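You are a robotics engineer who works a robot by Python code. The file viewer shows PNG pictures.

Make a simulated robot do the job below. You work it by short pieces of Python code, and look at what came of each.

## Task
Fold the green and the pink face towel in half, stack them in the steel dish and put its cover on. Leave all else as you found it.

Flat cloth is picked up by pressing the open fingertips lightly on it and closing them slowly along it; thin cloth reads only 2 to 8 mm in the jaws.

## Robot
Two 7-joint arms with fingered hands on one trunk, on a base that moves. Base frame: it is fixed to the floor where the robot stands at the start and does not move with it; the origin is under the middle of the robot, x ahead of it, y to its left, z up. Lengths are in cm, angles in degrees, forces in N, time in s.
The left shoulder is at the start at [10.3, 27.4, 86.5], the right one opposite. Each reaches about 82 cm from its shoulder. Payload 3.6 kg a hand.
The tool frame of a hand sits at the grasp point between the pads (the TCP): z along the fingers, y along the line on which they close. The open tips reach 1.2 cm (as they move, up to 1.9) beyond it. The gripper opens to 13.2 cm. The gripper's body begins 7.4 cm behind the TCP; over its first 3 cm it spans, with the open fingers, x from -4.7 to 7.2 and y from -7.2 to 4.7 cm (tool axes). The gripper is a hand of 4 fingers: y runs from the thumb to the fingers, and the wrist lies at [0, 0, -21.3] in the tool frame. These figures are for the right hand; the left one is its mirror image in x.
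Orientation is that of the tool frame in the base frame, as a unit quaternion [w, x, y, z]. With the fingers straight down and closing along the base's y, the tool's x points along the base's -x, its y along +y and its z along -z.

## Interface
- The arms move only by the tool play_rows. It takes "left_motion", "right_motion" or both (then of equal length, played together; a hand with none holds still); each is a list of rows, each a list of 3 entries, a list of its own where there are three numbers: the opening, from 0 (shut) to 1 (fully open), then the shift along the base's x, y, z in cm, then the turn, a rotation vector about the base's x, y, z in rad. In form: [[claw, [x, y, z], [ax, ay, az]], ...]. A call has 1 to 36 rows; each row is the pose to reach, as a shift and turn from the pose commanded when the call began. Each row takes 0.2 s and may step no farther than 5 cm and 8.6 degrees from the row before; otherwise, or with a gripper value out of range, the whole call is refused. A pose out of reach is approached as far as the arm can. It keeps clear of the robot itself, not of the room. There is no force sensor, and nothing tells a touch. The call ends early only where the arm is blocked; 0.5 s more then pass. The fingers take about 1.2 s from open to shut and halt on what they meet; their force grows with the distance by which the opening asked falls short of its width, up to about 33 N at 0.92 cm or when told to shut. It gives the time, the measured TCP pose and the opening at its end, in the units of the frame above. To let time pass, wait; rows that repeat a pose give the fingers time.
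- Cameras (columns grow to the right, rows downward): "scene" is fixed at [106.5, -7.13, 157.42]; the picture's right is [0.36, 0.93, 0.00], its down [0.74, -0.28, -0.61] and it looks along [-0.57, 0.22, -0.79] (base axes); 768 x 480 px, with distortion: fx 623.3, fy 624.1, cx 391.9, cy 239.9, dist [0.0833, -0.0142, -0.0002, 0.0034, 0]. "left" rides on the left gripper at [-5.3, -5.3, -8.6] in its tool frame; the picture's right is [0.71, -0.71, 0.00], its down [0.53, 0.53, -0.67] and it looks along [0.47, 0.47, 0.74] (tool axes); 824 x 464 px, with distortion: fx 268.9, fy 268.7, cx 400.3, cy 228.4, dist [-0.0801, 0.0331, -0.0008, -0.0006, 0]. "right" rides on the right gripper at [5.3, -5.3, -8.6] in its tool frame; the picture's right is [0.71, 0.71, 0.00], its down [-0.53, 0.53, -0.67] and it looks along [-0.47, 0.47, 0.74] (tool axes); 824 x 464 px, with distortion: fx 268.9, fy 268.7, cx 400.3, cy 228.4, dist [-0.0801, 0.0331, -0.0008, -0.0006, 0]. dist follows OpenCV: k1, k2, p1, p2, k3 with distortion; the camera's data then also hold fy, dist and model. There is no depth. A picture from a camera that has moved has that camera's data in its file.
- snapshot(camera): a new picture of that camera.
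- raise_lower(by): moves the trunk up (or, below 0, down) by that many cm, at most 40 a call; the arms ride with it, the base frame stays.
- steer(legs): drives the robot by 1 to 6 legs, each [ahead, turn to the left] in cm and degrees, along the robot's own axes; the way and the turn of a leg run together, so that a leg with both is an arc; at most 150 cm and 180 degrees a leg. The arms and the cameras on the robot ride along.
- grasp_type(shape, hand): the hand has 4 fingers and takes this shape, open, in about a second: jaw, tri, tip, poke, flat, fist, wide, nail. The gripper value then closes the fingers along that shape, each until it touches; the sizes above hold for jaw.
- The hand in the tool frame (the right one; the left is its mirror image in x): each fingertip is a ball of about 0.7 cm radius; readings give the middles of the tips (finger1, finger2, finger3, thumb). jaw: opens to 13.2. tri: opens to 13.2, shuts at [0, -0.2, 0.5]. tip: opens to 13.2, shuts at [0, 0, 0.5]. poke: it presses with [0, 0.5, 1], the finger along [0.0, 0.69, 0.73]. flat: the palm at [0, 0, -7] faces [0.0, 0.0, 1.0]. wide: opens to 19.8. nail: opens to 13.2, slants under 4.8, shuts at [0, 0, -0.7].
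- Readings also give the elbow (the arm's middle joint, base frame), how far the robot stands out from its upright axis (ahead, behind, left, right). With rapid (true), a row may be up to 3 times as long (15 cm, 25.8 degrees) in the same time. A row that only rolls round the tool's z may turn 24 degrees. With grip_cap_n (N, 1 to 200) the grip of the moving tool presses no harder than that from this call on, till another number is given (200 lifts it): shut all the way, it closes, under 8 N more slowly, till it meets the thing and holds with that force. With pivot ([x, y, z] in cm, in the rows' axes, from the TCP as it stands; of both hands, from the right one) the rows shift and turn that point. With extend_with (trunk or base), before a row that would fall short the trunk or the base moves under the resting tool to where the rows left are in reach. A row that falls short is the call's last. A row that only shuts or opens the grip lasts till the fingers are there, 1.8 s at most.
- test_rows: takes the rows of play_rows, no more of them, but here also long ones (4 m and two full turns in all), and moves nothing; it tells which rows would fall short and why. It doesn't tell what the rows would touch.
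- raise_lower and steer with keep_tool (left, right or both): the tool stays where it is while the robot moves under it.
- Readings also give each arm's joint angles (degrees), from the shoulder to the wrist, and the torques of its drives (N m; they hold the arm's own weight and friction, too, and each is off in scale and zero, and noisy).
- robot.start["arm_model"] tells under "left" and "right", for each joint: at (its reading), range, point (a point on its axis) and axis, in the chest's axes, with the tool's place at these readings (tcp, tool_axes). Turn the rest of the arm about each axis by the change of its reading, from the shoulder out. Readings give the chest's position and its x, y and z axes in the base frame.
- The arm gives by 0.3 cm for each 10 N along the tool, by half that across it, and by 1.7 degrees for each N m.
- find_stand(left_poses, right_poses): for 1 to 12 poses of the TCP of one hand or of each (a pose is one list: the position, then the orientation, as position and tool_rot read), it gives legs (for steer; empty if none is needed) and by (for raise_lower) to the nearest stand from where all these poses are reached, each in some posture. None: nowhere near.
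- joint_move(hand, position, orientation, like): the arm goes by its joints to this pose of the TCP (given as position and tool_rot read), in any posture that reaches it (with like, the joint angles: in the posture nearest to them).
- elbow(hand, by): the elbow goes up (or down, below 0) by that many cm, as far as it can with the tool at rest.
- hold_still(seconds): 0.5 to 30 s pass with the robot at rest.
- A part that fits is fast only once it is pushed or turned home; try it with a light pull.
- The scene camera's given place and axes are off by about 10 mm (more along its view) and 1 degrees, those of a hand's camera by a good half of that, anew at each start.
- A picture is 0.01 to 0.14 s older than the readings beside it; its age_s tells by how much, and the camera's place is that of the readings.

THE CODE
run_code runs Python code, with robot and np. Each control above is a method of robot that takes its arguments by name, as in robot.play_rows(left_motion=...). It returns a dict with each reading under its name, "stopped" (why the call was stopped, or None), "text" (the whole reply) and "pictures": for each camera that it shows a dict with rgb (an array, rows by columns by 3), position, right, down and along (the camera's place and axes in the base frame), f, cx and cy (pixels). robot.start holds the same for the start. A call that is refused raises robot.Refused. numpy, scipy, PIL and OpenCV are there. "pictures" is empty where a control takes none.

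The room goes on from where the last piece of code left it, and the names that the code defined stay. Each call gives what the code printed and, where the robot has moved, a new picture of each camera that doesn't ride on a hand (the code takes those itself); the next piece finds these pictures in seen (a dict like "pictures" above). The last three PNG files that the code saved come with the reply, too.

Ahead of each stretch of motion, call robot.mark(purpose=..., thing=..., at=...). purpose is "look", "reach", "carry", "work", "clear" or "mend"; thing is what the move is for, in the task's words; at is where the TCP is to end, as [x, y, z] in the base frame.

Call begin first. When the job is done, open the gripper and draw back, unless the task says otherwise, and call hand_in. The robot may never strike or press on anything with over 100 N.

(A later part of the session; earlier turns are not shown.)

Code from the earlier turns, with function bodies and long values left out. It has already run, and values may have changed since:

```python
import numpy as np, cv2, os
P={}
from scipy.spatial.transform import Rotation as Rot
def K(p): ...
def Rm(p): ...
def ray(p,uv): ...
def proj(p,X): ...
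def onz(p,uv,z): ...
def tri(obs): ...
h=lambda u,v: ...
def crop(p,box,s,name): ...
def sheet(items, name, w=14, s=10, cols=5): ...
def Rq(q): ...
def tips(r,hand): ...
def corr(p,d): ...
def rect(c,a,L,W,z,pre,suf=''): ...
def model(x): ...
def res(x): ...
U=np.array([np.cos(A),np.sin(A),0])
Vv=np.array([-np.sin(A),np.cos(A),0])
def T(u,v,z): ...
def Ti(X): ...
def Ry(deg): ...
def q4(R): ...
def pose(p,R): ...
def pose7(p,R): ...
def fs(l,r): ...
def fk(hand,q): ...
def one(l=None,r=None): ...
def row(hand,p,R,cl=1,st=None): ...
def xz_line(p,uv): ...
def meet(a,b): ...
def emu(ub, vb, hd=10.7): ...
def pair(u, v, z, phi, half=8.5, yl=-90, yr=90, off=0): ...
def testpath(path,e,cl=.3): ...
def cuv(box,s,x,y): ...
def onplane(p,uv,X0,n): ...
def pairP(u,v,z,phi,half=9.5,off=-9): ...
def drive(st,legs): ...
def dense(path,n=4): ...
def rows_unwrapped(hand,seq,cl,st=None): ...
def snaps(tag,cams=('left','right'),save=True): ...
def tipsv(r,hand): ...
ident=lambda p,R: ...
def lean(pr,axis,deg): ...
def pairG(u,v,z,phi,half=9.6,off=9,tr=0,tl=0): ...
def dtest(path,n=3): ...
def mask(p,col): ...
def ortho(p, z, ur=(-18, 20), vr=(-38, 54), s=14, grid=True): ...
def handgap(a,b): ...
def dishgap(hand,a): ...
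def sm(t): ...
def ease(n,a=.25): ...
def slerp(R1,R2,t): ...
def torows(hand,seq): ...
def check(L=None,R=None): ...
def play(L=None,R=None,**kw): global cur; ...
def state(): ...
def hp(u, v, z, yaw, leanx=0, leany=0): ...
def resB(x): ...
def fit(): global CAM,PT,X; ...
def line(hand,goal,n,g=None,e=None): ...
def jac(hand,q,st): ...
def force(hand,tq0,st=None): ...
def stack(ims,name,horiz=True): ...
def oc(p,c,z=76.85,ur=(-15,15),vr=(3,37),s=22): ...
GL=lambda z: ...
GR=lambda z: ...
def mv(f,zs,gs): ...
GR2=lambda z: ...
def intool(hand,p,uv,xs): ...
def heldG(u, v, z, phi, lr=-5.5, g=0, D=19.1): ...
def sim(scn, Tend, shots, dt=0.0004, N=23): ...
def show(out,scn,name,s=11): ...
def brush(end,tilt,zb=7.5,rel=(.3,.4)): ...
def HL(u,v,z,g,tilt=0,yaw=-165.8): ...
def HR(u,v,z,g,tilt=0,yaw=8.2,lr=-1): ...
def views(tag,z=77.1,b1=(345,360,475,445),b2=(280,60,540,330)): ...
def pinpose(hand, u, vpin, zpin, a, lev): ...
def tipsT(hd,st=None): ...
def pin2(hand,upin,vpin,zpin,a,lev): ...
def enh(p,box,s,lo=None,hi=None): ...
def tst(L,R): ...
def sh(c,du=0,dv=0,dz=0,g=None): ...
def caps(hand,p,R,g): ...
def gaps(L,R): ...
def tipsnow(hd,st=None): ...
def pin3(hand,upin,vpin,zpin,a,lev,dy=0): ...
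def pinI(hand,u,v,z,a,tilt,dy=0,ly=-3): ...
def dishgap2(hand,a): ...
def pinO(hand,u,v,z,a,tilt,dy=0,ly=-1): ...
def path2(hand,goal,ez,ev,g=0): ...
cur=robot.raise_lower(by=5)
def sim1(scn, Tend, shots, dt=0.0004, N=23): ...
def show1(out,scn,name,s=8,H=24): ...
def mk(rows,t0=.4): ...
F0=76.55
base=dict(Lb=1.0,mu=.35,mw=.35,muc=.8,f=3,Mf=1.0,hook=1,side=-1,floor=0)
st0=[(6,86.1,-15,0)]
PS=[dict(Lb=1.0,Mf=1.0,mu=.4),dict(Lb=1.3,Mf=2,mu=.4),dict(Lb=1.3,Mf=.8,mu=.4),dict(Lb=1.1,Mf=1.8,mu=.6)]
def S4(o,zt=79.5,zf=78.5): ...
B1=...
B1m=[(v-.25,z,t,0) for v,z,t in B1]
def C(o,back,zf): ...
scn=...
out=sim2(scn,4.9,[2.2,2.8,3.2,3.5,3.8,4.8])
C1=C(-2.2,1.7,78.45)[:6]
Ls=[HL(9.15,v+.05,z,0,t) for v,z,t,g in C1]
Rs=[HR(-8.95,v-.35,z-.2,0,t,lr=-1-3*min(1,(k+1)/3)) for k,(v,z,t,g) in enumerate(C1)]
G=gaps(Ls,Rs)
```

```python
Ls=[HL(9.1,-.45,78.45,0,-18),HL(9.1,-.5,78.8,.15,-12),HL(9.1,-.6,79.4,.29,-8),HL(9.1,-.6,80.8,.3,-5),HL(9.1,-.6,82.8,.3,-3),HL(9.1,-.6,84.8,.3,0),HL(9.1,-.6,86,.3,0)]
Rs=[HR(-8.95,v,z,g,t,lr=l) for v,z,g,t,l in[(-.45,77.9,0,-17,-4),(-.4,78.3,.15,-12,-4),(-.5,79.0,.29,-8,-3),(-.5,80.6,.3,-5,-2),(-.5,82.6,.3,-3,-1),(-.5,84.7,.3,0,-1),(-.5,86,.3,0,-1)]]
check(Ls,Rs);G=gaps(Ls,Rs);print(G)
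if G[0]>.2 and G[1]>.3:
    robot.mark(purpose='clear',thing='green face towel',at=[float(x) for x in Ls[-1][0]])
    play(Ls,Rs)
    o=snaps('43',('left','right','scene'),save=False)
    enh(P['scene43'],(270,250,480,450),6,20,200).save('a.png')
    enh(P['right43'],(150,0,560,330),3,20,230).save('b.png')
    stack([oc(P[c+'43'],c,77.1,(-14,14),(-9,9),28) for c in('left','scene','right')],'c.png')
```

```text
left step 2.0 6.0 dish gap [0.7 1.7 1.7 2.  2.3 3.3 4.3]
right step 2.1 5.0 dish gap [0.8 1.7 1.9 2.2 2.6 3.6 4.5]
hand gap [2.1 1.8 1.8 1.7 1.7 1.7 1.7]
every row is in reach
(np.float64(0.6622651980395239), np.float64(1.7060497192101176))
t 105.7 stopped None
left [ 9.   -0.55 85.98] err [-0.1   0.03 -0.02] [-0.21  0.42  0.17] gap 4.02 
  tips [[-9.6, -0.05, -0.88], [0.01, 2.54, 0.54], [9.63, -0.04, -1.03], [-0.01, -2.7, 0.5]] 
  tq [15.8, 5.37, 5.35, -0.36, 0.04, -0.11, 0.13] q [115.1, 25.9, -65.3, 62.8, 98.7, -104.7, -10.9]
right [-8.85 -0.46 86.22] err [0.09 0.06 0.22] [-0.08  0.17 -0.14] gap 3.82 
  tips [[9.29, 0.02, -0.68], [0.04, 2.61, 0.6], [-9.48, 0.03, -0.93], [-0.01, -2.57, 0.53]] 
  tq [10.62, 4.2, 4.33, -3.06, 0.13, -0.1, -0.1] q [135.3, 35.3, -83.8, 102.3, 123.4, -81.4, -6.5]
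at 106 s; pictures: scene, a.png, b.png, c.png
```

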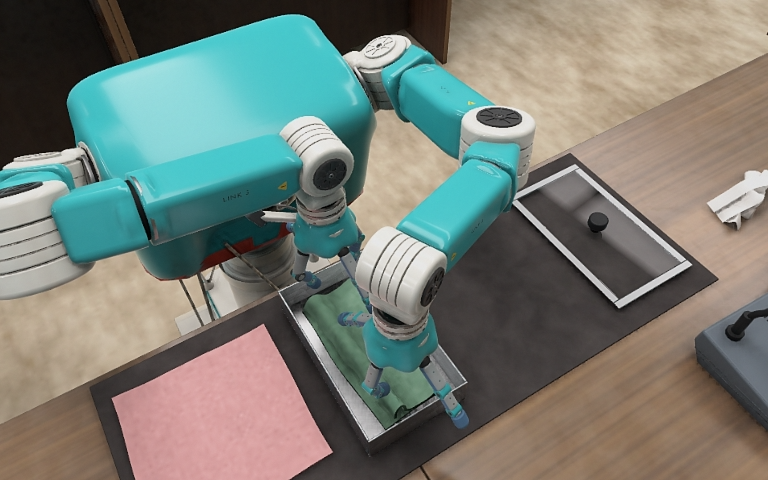

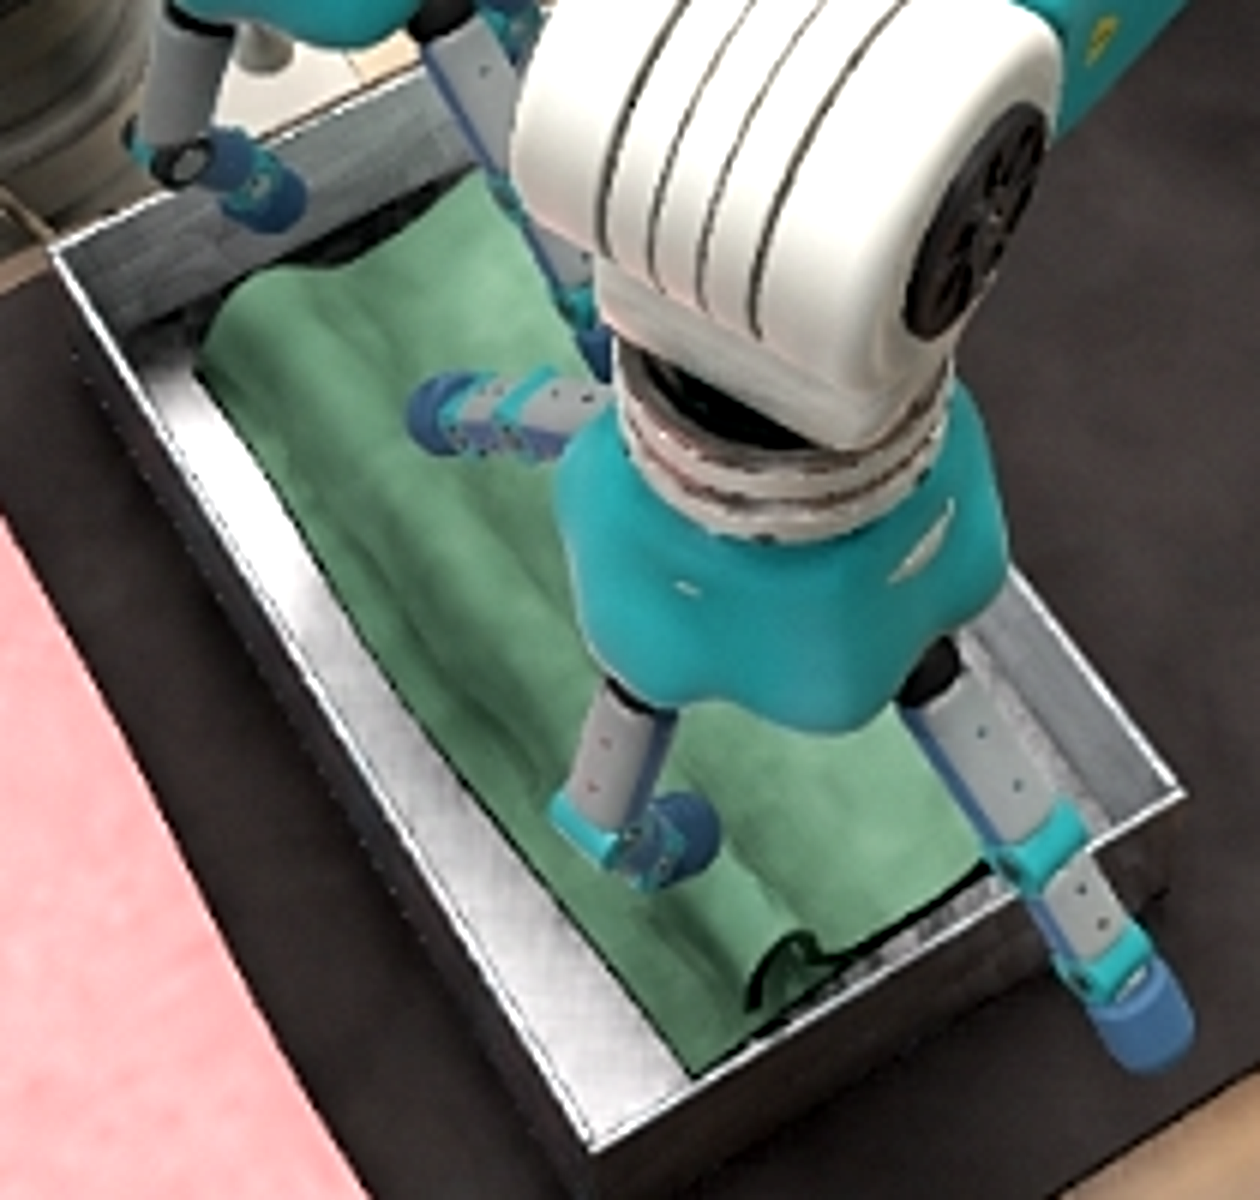

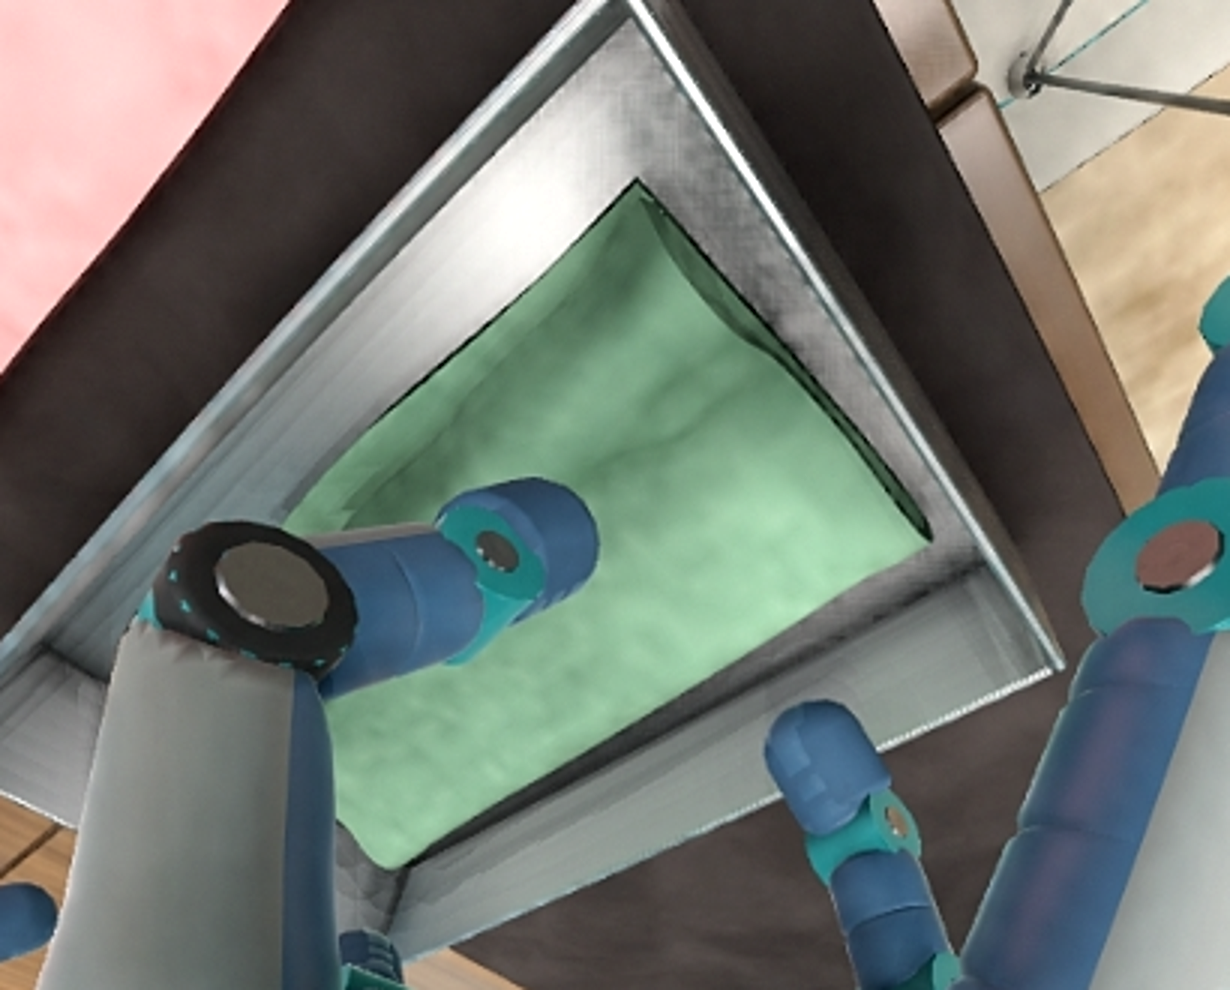

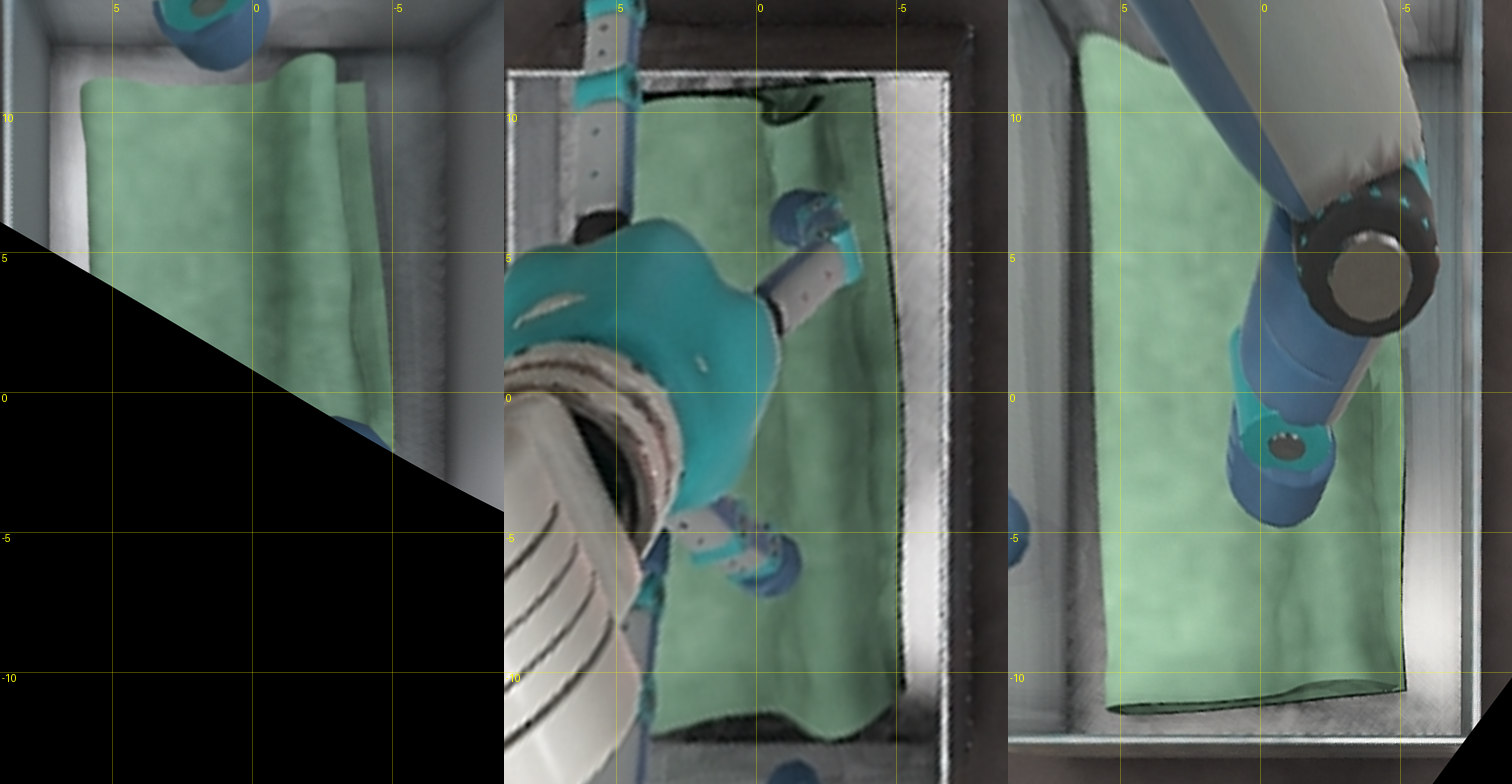

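```python
def HX(hand,u,v,z,g,yaw,tilt=0,ly=0):
    p,R_=hp(u,v,z,yaw,leany=ly);return (p,Rot.from_rotvec(U*np.radians(tilt))*R_,g)
def tipT(c,t): return Ti(c[0]+c[1].apply(t)).round(2)
Ls=[HX('left',8.5,v,z,.3,y,0,l) for v,z,y,l in[(-.1,84.6,-164,4),(.6,82.6,-161,9),(1.1,80.9,-159,14),(1.15,79.9,-159,15),(1.0,79.2,-159,14),(.8,78.65,-159,10.5),(.65,78.35,-159,8.5),(.65,79.2,-159,8),(.4,81,-161,5),(0,83.2,-164,2),(-.3,84.6,-166,0)]]
Rs=[HX('right',-8.6,v,z,.3,y,0,-1) for v,z,y in[(-.4,84.2,9),(-.2,81.8,11),(-.1,79.9,13),(-.2,78.8,14),(-.35,78.2,14),(-.35,78.2,14),(-.35,78.5,14),(-.35,79.5,14),(-.5,81.3,12),(-.7,83.3,10),(-.9,84.6,8)]]
check(Ls,Rs)
for k in(3,4,5,6): print(tipT(Ls[k],[0,2.6,.5]),tipT(Ls[k],[-9.6,0,-.9]),tipT(Ls[k],[0,-2.6,.5]),'|',tipT(Rs[k],[0,-2.6,.5]),tipT(Rs[k],[-9.5,0,-.9]))
# crest from the left camera's silhouette and the scene picture
pL=corr(P['left43'],CAM['left']);pS=corr(P['scene43'],CAM['scene'])
for q in[(805,935),(752,1008),(835,965),(265,272),(200,365)]: print(q,[Ti(onz(pS,cuv((270,250),6,*q),z)).round(1) for z in(77,78.8)])
```

```text
left step 2.24 5.8 dish gap [3.6 2.5 2.  1.7 1.6 1.6 1.3 1.9 2.3 2.8 3.7]
right step 2.41 2.0 dish gap [3.5 2.7 2.3 1.7 1.2 1.2 1.4 2.  2.5 3.1 3.7]
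hand gap [1.5 1.8 1.9 1.9 1.9 2.1 2.1 2.1 1.8 1.2 0.8]
every row is in reach
[ 9.55 -1.23 79.42] [-0.37 -2.26 78.28] [ 7.69  3.62 79.42] | [-7.96 -2.72 78.3 ] [ 0.6   2.09 79.87]
[ 9.54 -1.38 78.71] [-0.4  -2.42 77.75] [ 7.68  3.47 78.71] | [-7.96 -2.87 77.7 ] [ 0.6   1.94 79.27]
[ 9.52 -1.59 78.16] [-0.47 -2.64 77.79] [ 7.65  3.26 78.16] | [-7.96 -2.87 77.7 ] [ 0.6   1.94 79.27]
[ 9.5  -1.75 77.86] [-0.49 -2.8  77.82] [ 7.64  3.1  77.86] | [-7.96 -2.87 78.  ] [ 0.6   1.94 79.57]
(805, 935) [array([ 9.7, -0.3, 77. ]), array([10.4, -0.8, 78.8])]
(752, 1008) [array([10.5, -2.2, 77. ]), array([11.1, -2.6, 78.8])]
(835, 965) [array([10.7, -0.1, 77. ]), array([11.3, -0.6, 78.8])]
(265, 272) [array([-12.4,  -2.4,  77. ]), array([-11.2,  -2.8,  78.8])]
(200, 365) [array([-10.8,  -5.1,  77. ]), array([-9.7, -5.4, 78.8])]
at 106 s; pictures: scene
```

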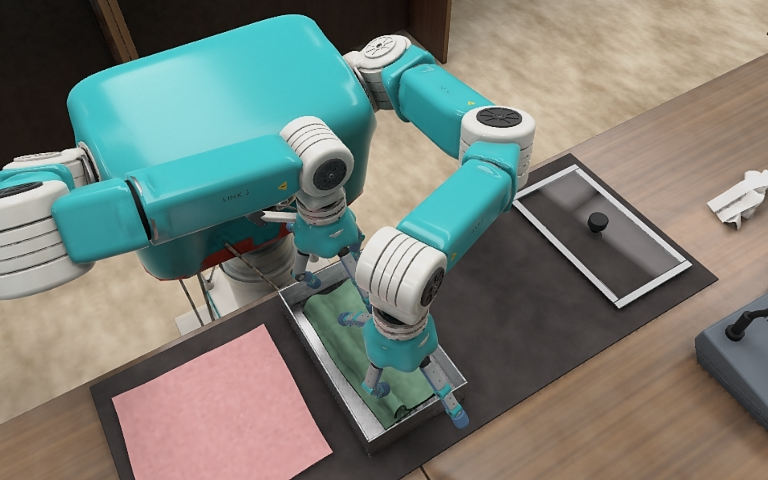

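```python
robot.mark(purpose='work',thing='green face towel',at=[float(x) for x in Ls[6][0]])
play(Ls,Rs)
o=snaps('44',('left','right','scene'),save=False)
enh(P['scene44'],(270,250,480,450),6,20,200).save('a.png')
enh(P['right44'],(150,0,560,330),3,20,230).save('b.png')
stack([oc(P[c+'44'],c,77.1,(-14,14),(-9,9),28) for c in('left','scene','right')],'c.png')
```

```text
t 108.4 stopped None
left [ 8.55 -0.34 84.71] err [ 0.06 -0.03  0.11] [-0.21  0.42 -0.21] gap 3.93 
  tips [[-9.7, -0.06, -0.99], [0.08, 2.67, 0.63], [9.63, -0.04, -1.03], [-0.01, -2.7, 0.5]] 
  tq [16.17, 4.45, 4.89, -0.1, -0.04, 0.04, 0.09] q [112.8, 26.9, -65.0, 66.6, 98.0, -103.7, -9.6]
right [-8.5  -1.   84.87] err [ 0.11 -0.08  0.27] [ 0.06  0.08 -0.17] gap 3.91 
  tips [[9.29, 0.02, -0.68], [0.02, 2.67, 0.53], [-9.48, 0.03, -0.93], [-0.01, -2.57, 0.53]] 
  tq [11.56, 4.09, 5.12, -2.5, 0.21, -0.12, -0.03] q [132.7, 35.8, -84.0, 104.0, 120.9, -80.4, -5.7]
at 108 s; pictures: scene, a.png, b.png, c.png
```

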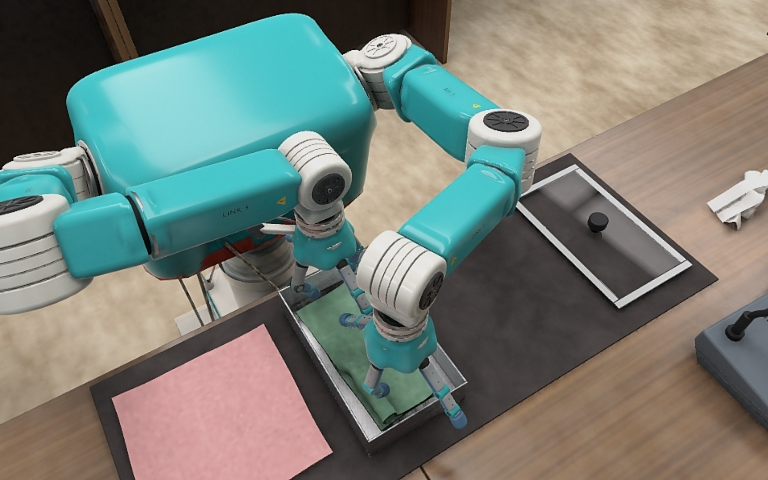

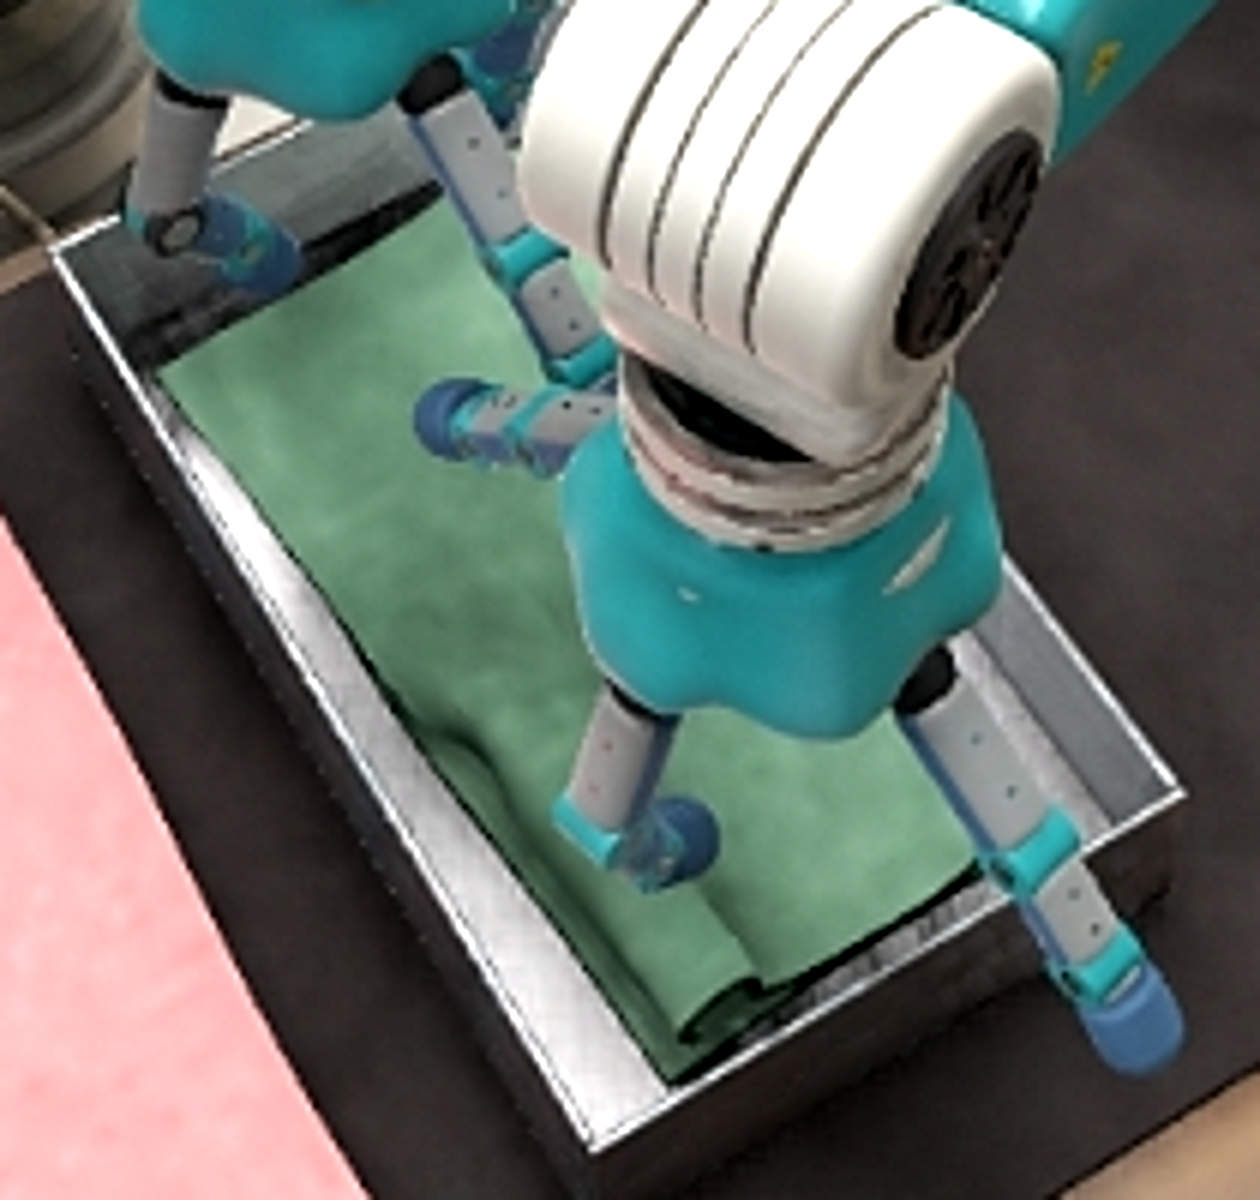

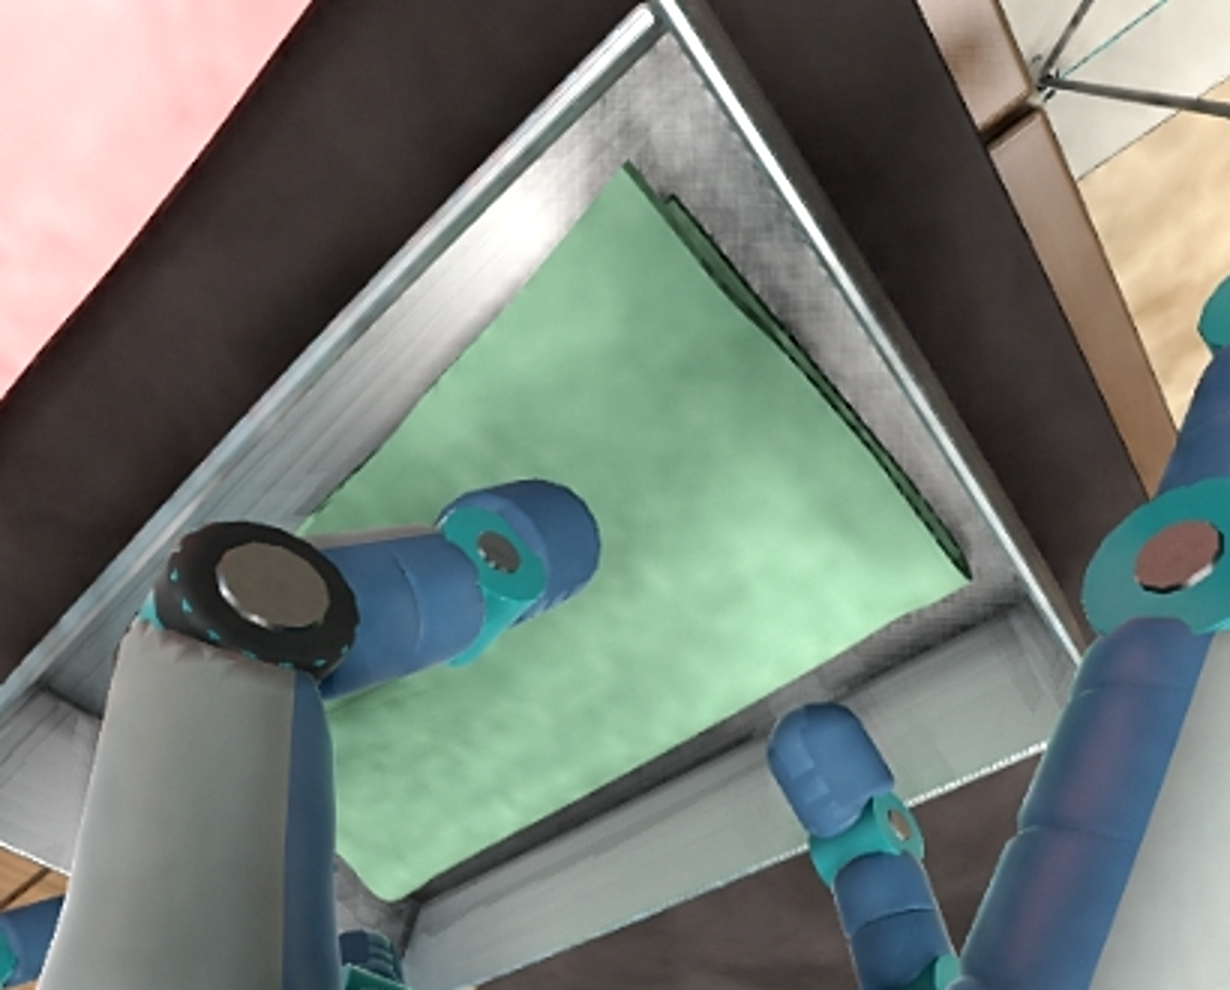

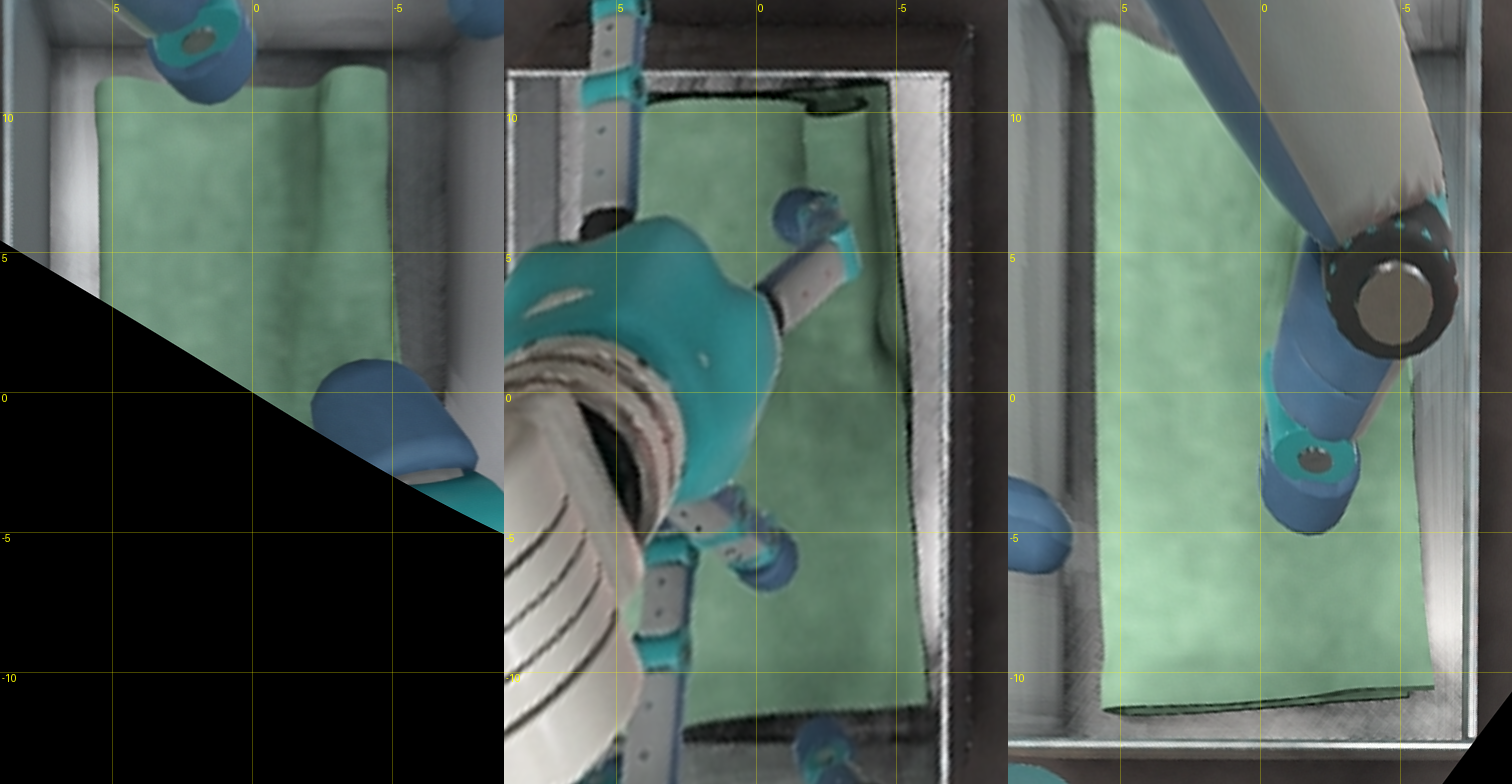

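```python
enh(P['scene44'],(365,395,415,440),24,10,170).save('a.png')
enh(P['left44'],(200,20,480,260),5,30,200).save('b.png')
```

```text
at 108 s; pictures: a.png, b.png
```

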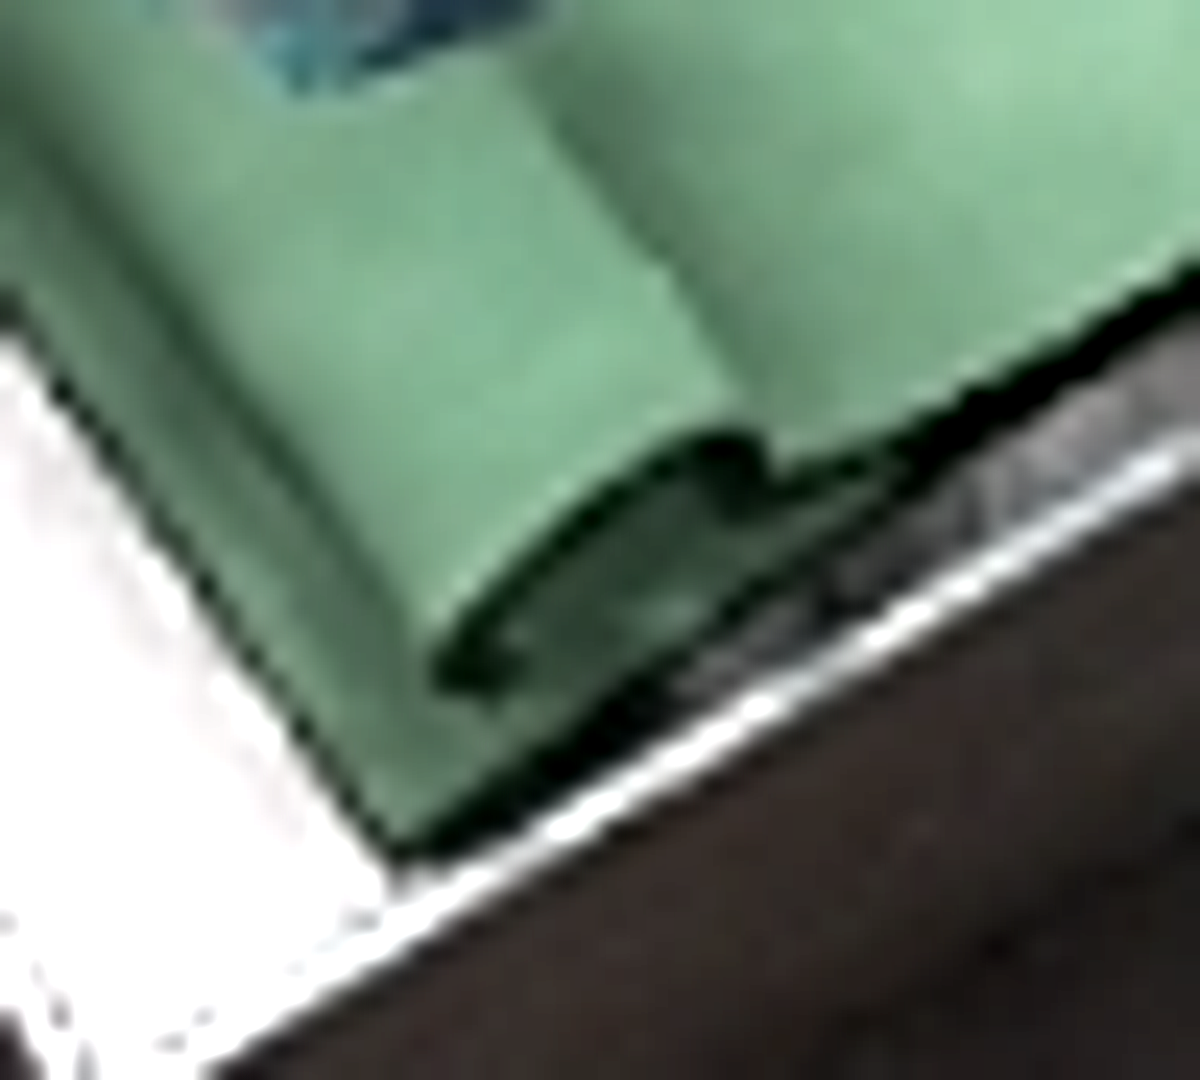

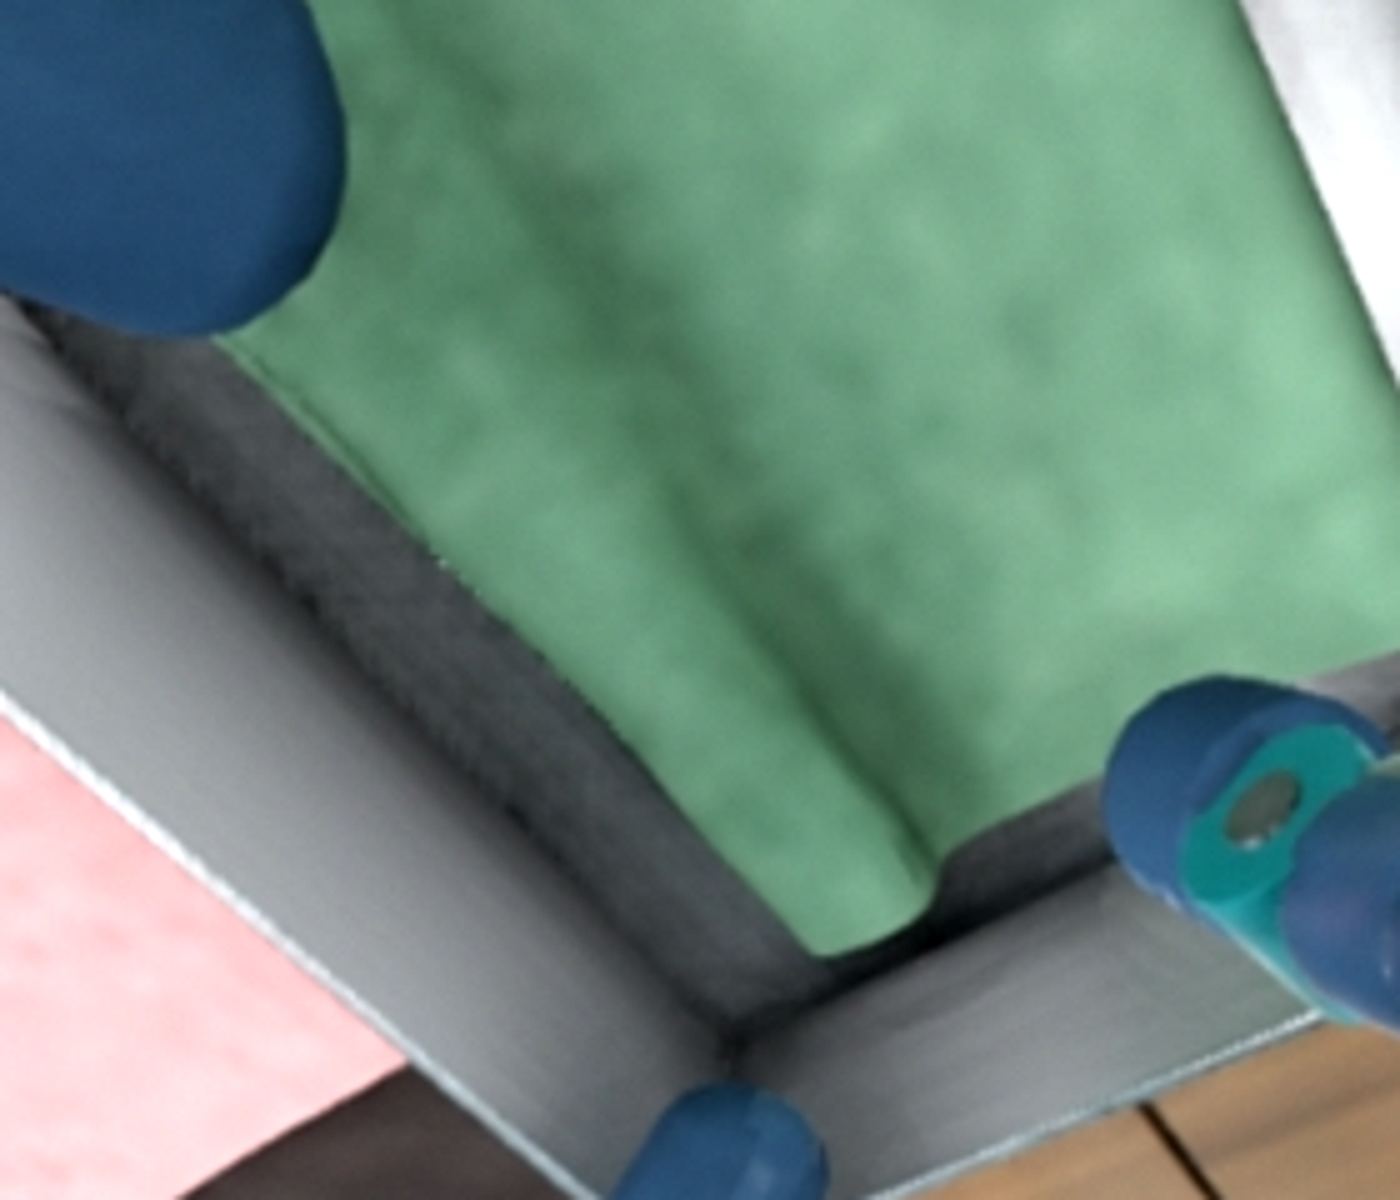

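```python
def dg(hand,a,flex=None):
    p,R_,g=a;return dishgap2(hand,(p,R_,g if flex is None else flex))
for v in(-12.5,-12.8,-13.1):
    for ly in(0,3,5):
        a=HX('left',-8.5,v,77.6,.33,-277,0,ly);print(v,ly,[float(x) for x in dg('left',a)[:2]],[float(x) for x in dg('left',a,0)[:2]],tipT(a,[-9.6,0,-.95]),tipT(a,[9.6,0,-.95]))
def heldP(u,v,z,phi,g=0,D=18.3,tl=0,tr=0,ll=0,lr=0):
    d=np.array([-np.sin(np.radians(phi)),np.cos(np.radians(phi))]);c=np.array([u,v]);a,b=c+d*D/2,c-d*D/2
    ax=U*d[0]+Vv*d[1];out=[]
    for q,yaw,t,l in((a,-277+phi+1.2,tl,ll),(b,-105+phi+1.2,tr,lr)):
        p,R_=hp(q[0],q[1],z,yaw,leany=l);out.append((p,Rot.from_rotvec(-ax*np.radians(t))*R_,g))
    return out
for args in [(-8.7,-21.9,77.3,-1.2),(-8.7,-21.9,90,-1.2),(-5,-20,95.5,20),(-2,-17,95.5,50),(0,-14,95.5,90),(0,-8,96,90),(0,0,92,90),(0,6,86.5,90)]:
    a,b=heldP(*args);print(args);tst([a],[b])
```

```text
-12.5 0 [8.43, 0.27] [8.43, -0.43] [-7.33 -2.97 78.55] [ -9.67 -22.03  78.55]
-12.5 3 [8.16, 0.23] [8.16, -0.51] [-7.33 -2.94 78.05] [ -9.66 -21.97  79.05]
-12.5 5 [7.97, 0.26] [7.97, -0.45] [-7.32 -2.93 77.71] [ -9.66 -21.91  79.38]
-12.8 0 [8.71, 0.1] [8.71, -0.59] [-7.33 -3.27 78.55] [ -9.67 -22.33  78.55]
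-12.8 3 [8.43, -0.01] [8.43, -0.72] [-7.33 -3.24 78.05] [ -9.66 -22.27  79.05]
-12.8 5 [8.24, -0.01] [8.24, -0.75] [-7.32 -3.23 77.71] [ -9.66 -22.21  79.38]
-13.1 0 [9.0, -0.07] [9.0, -0.89] [-7.33 -3.57 78.55] [ -9.67 -22.63  78.55]
-13.1 3 [8.71, -0.2] [8.71, -0.73] [-7.33 -3.54 78.05] [ -9.66 -22.57  79.05]
-13.1 5 [8.52, -0.26] [8.52, -0.96] [-7.32 -3.53 77.71] [ -9.66 -22.51  79.38]
(-8.7, -21.9, 77.3, -1.2)
every row is in reach
(-8.7, -21.9, 90, -1.2)
every row is in reach
(-5, -20, 95.5, 20)
every row is in reach
(-2, -17, 95.5, 50)
left hand would fall short: row 1 (row 1: the arm would meet the other arm; short by 14.9 cm and 38.0 degrees; the last pose is in reach with the trunk moved by 30.0 cm; with extend_with the robot looks for a place from which the rows are in reach)
(0, -14, 95.5, 90)
left hand would fall short: row 1 (row 1: the arm would meet the other arm; short by 18.7 cm and 15.0 degrees; the last pose is in reach with the trunk moved by 30.0 cm; with extend_with the robot looks for a place from which the rows are in reach)
right hand would fall short: row 1 (row 1: the arm would meet the other arm; short by 17.4 cm and 15.0 degrees; another posture of the arm reaches the last pose; with extend_with the robot looks for a place from which the rows are in reach)
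(0, -8, 96, 90)
left hand would fall short: row 1 (row 1: the arm would meet the other arm; short by 16.8 cm and 15.0 degrees; the last pose is in reach with the trunk moved by -10.0 cm; with extend_with the robot looks for a place from which the rows are in reach)
right hand would fall short: row 1 (row 1: the arm would meet the other arm; short by 15.7 cm and 15.0 degrees; the last pose is in reach with the trunk moved by 5.0 cm; with extend_with the robot looks for a place from which the rows are in reach)
(0, 0, 92, 90)
left hand would fall short: row 1 (row 1: the arm would meet the other arm; short by 13.3 cm and 14.0 degrees; the last pose is in reach with the trunk moved by -15.0 cm; with extend_with the robot looks for a place from which the rows are in reach)
right hand would fall short: row 1 (row 1: the arm would meet the other arm; short by 13.4 cm and 15.0 degrees; the last pose is in reach with the trunk moved by 25.0 cm; with extend_with the robot looks for a place from which the rows are in reach)
(0, 6, 86.5, 90)
left hand would fall short: row 1 (row 1: the arm would meet the other arm; short by 13.1 cm and 14.0 degrees; the last pose is in reach with the trunk moved by -10.0 cm; with extend_with the robot looks for a place from which the rows are in reach)
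right hand would fall short: row 1 (row 1: the arm would meet the other arm; short by 13.3 cm and 15.0 degrees; no clear posture reaches the last pose from here; it does with the base 10.0 cm ahead and 0.0 to the left and the trunk moved by 30.0; with extend_with the robot looks for a place from which the rows are in reach)
at 108 s; pictures: scene
```

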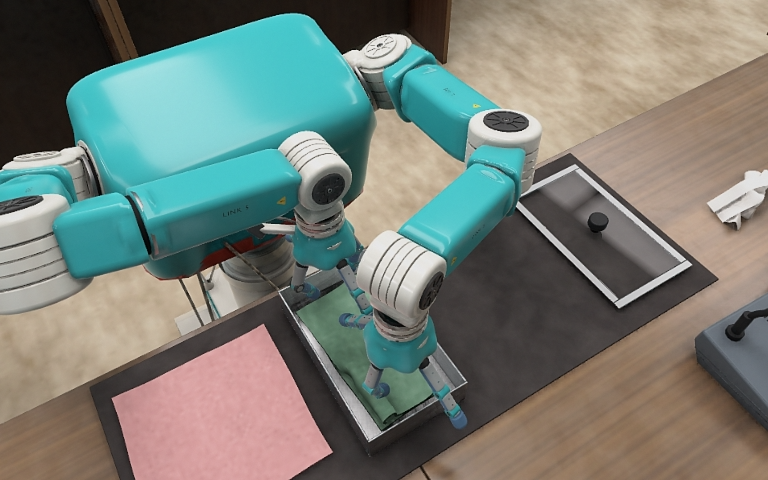

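```python
for v in(-12.4,-12.7):
    for ly in(0,-3,-5):
        a=HX('left',-8.5,v,77.6,.33,-277,0,ly);print(v,ly,[float(x) for x in dg('left',a)[:2]],[float(x) for x in dg('left',a,0)[:2]],tipT(a,[-9.6,0,-.95]),tipT(a,[9.6,0,-.95]))
mid=[HX('left',3,-2,86,.33,-215),HX('right',-9,-22,85,.33,-45)]
def chain(tlL,tlR):
    W=[mid,heldP(-8.7,-21.9,83,-1.2),heldP(-8.7,-21.9,77.3,-1.2),heldP(-7,-21.5,86,-1.2),heldP(-4,-20,93,10),heldP(-2,-18,96,35),heldP(0,-15,96,62),heldP(0,-11,96,90,tl=tlL[0],tr=tlR[0]),heldP(0,-5,95.5,90,tl=tlL[0],tr=tlR[0]),heldP(0,1.2,91.5,90,tl=tlL[1],tr=tlR[1]),heldP(0,6,87,90,tl=tlL[2],tr=tlR[2]),heldP(0,1.7,83.5,90,tl=tlL[3],tr=tlR[3]),heldP(0,-2.2,80.8,90,tl=tlL[4],tr=tlR[4]),heldP(0,-.5,79,90,tl=tlL[5],tr=tlR[5])]
    tst([w[0] for w in W],[w[1] for w in W]);return W
W=chain([-10,-5,0,-12,-25,-18],[0,5,10,-5,-22,-15])
print([(Ti(w[0][0]).round(1),Ti(w[1][0]).round(1),Ti(w[0][0]+w[0][1].apply([0,0,-21])).round(1)) for w in W[-3:]])
```

```text
-12.4 0 [8.34, 0.33] [8.34, -0.38] [-7.33 -2.87 78.55] [ -9.67 -21.93  78.55]
-12.4 -3 [8.61, 0.44] [8.61, -0.38] [-7.34 -2.93 79.05] [ -9.67 -21.96  78.05]
-12.4 -5 [8.79, 0.47] [8.79, -0.49] [-7.34 -2.99 79.38] [ -9.68 -21.97  77.71]
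-12.7 0 [8.62, 0.15] [8.62, -0.49] [-7.33 -3.17 78.55] [ -9.67 -22.23  78.55]
-12.7 -3 [8.89, 0.23] [8.89, -0.68] [-7.34 -3.23 79.05] [ -9.67 -22.26  78.05]
-12.7 -5 [9.07, 0.23] [9.07, -0.77] [-7.34 -3.29 79.38] [ -9.68 -22.27  77.71]
right hand would fall short: row 13 (row 13: the arm would meet the robot's body; short by 2.3 cm and 9.0 degrees; no clear posture reaches the last pose from here; it does with the base 10.0 cm ahead and 0.0 to the left and the trunk moved by -15.0; with extend_with the robot looks for a place from which the rows are in reach)
[(array([-9.1,  1.7, 83.5]), array([ 9.2,  1.7, 83.5]), array([ -9.1,   6.1, 104. ])), (array([-9.1, -2.2, 80.8]), array([ 9.2, -2.2, 80.8]), array([-9.1,  6.7, 99.8])), (array([-9.2, -0.5, 79. ]), array([ 9.2, -0.5, 79. ]), array([-9.2,  6. , 99. ]))]
at 108 s; pictures: scene
```

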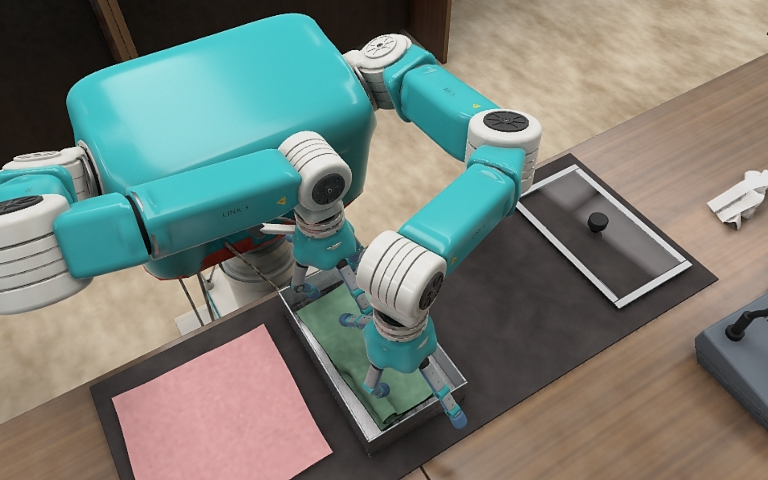

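```python
def heldF(u,v,z,phi,g=0,D=18.4,tl=0,tr=0,ll=0,lr=0,yl=7,yr=15):
    # phi: 0 side by side, -90 left hand far; tl,tr<0: wrist away from the flap; ll,lr>0 lowers the inner spare finger
    d=np.array([-np.sin(np.radians(phi)),np.cos(np.radians(phi))]);c=np.array([u,v]);a,b=c+d*D/2,c-d*D/2
    ax=U*d[0]+Vv*d[1];out=[]
    for q,yaw,t,l in((a,-90+yl+phi,tl,ll),(b,90+yr+phi,tr,lr)):
        p,R_=hp(q[0],q[1],z,yaw,leany=l);out.append((p,Rot.from_rotvec(ax*np.radians(t))*R_,g))
    return out
W=[[HX('left',8,-5,86,.33,-125),HX('right',-4,-20,85,.33,55)],heldF(6.6,-22.1,83,0,ll=3),heldF(6.6,-22.1,77.3,0,ll=3),heldF(5,-21.5,83,0,tl=-5),heldF(2,-20.5,90,-5,tl=-12,tr=-5),heldF(0,-19,95,-25,tl=-18,tr=-10),heldF(-.5,-16,96.5,-55,tl=-22,tr=-12),heldF(0,-12,96.5,-80,tl=-27,tr=-15),heldF(0,-8,96.5,-90,tl=-24,tr=-15),heldF(0,-1,93.3,-90,tl=-16,tr=-15)]
tst([w[0] for w in W],[w[1] for w in W])
print([round(handgap(*w),1) for w in W],[round(dishgap('left',w[0]),1) for w in W])
a=W[2][0];print(tipT(a,[9.6,0,-.95]),tipT(a,[-9.6,0,-.95]),tipT(a,[0,2.9,.5]),tipT(a,[0,-2.9,.5]))
a=W[2][1];print(tipT(a,[9.6,0,-.95]),tipT(a,[-9.6,0,-.95]),tipT(a,[0,2.9,.5]),tipT(a,[0,-2.9,.5]))
a=W[-1][0];print(Ti(a[0]+a[1].apply([0,0,-21])))
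```

```text
left hand would fall short: row 2, 3, 4 (row 2: the arm would meet the robot's body; short by 4.2 cm and 21.0 degrees; another posture of the arm reaches the last pose; with extend_with the robot looks for a place from which the rows are in reach)
[np.float64(-0.5), np.float64(2.2), np.float64(2.2), np.float64(2.2), np.float64(2.2), np.float64(2.2), np.float64(2.2), np.float64(2.2), np.float64(2.2), np.float64(2.2)] [np.float64(3.4), np.float64(2.0), np.float64(-0.9), np.float64(2.2), np.float64(8.0), 9, 9, 9, 9, 9]
[ 5.44 -3.43 78.75] [  7.77 -22.46  77.75] [  9.48 -12.52  76.8 ] [  3.72 -13.23  76.8 ]
[  9.08 -40.57  78.25] [  4.12 -22.03  78.25] [  3.8  -32.05  76.8 ] [  9.4  -30.55  76.8 ]
[  9.2    4.79 113.49]
at 108 s; pictures: scene
```

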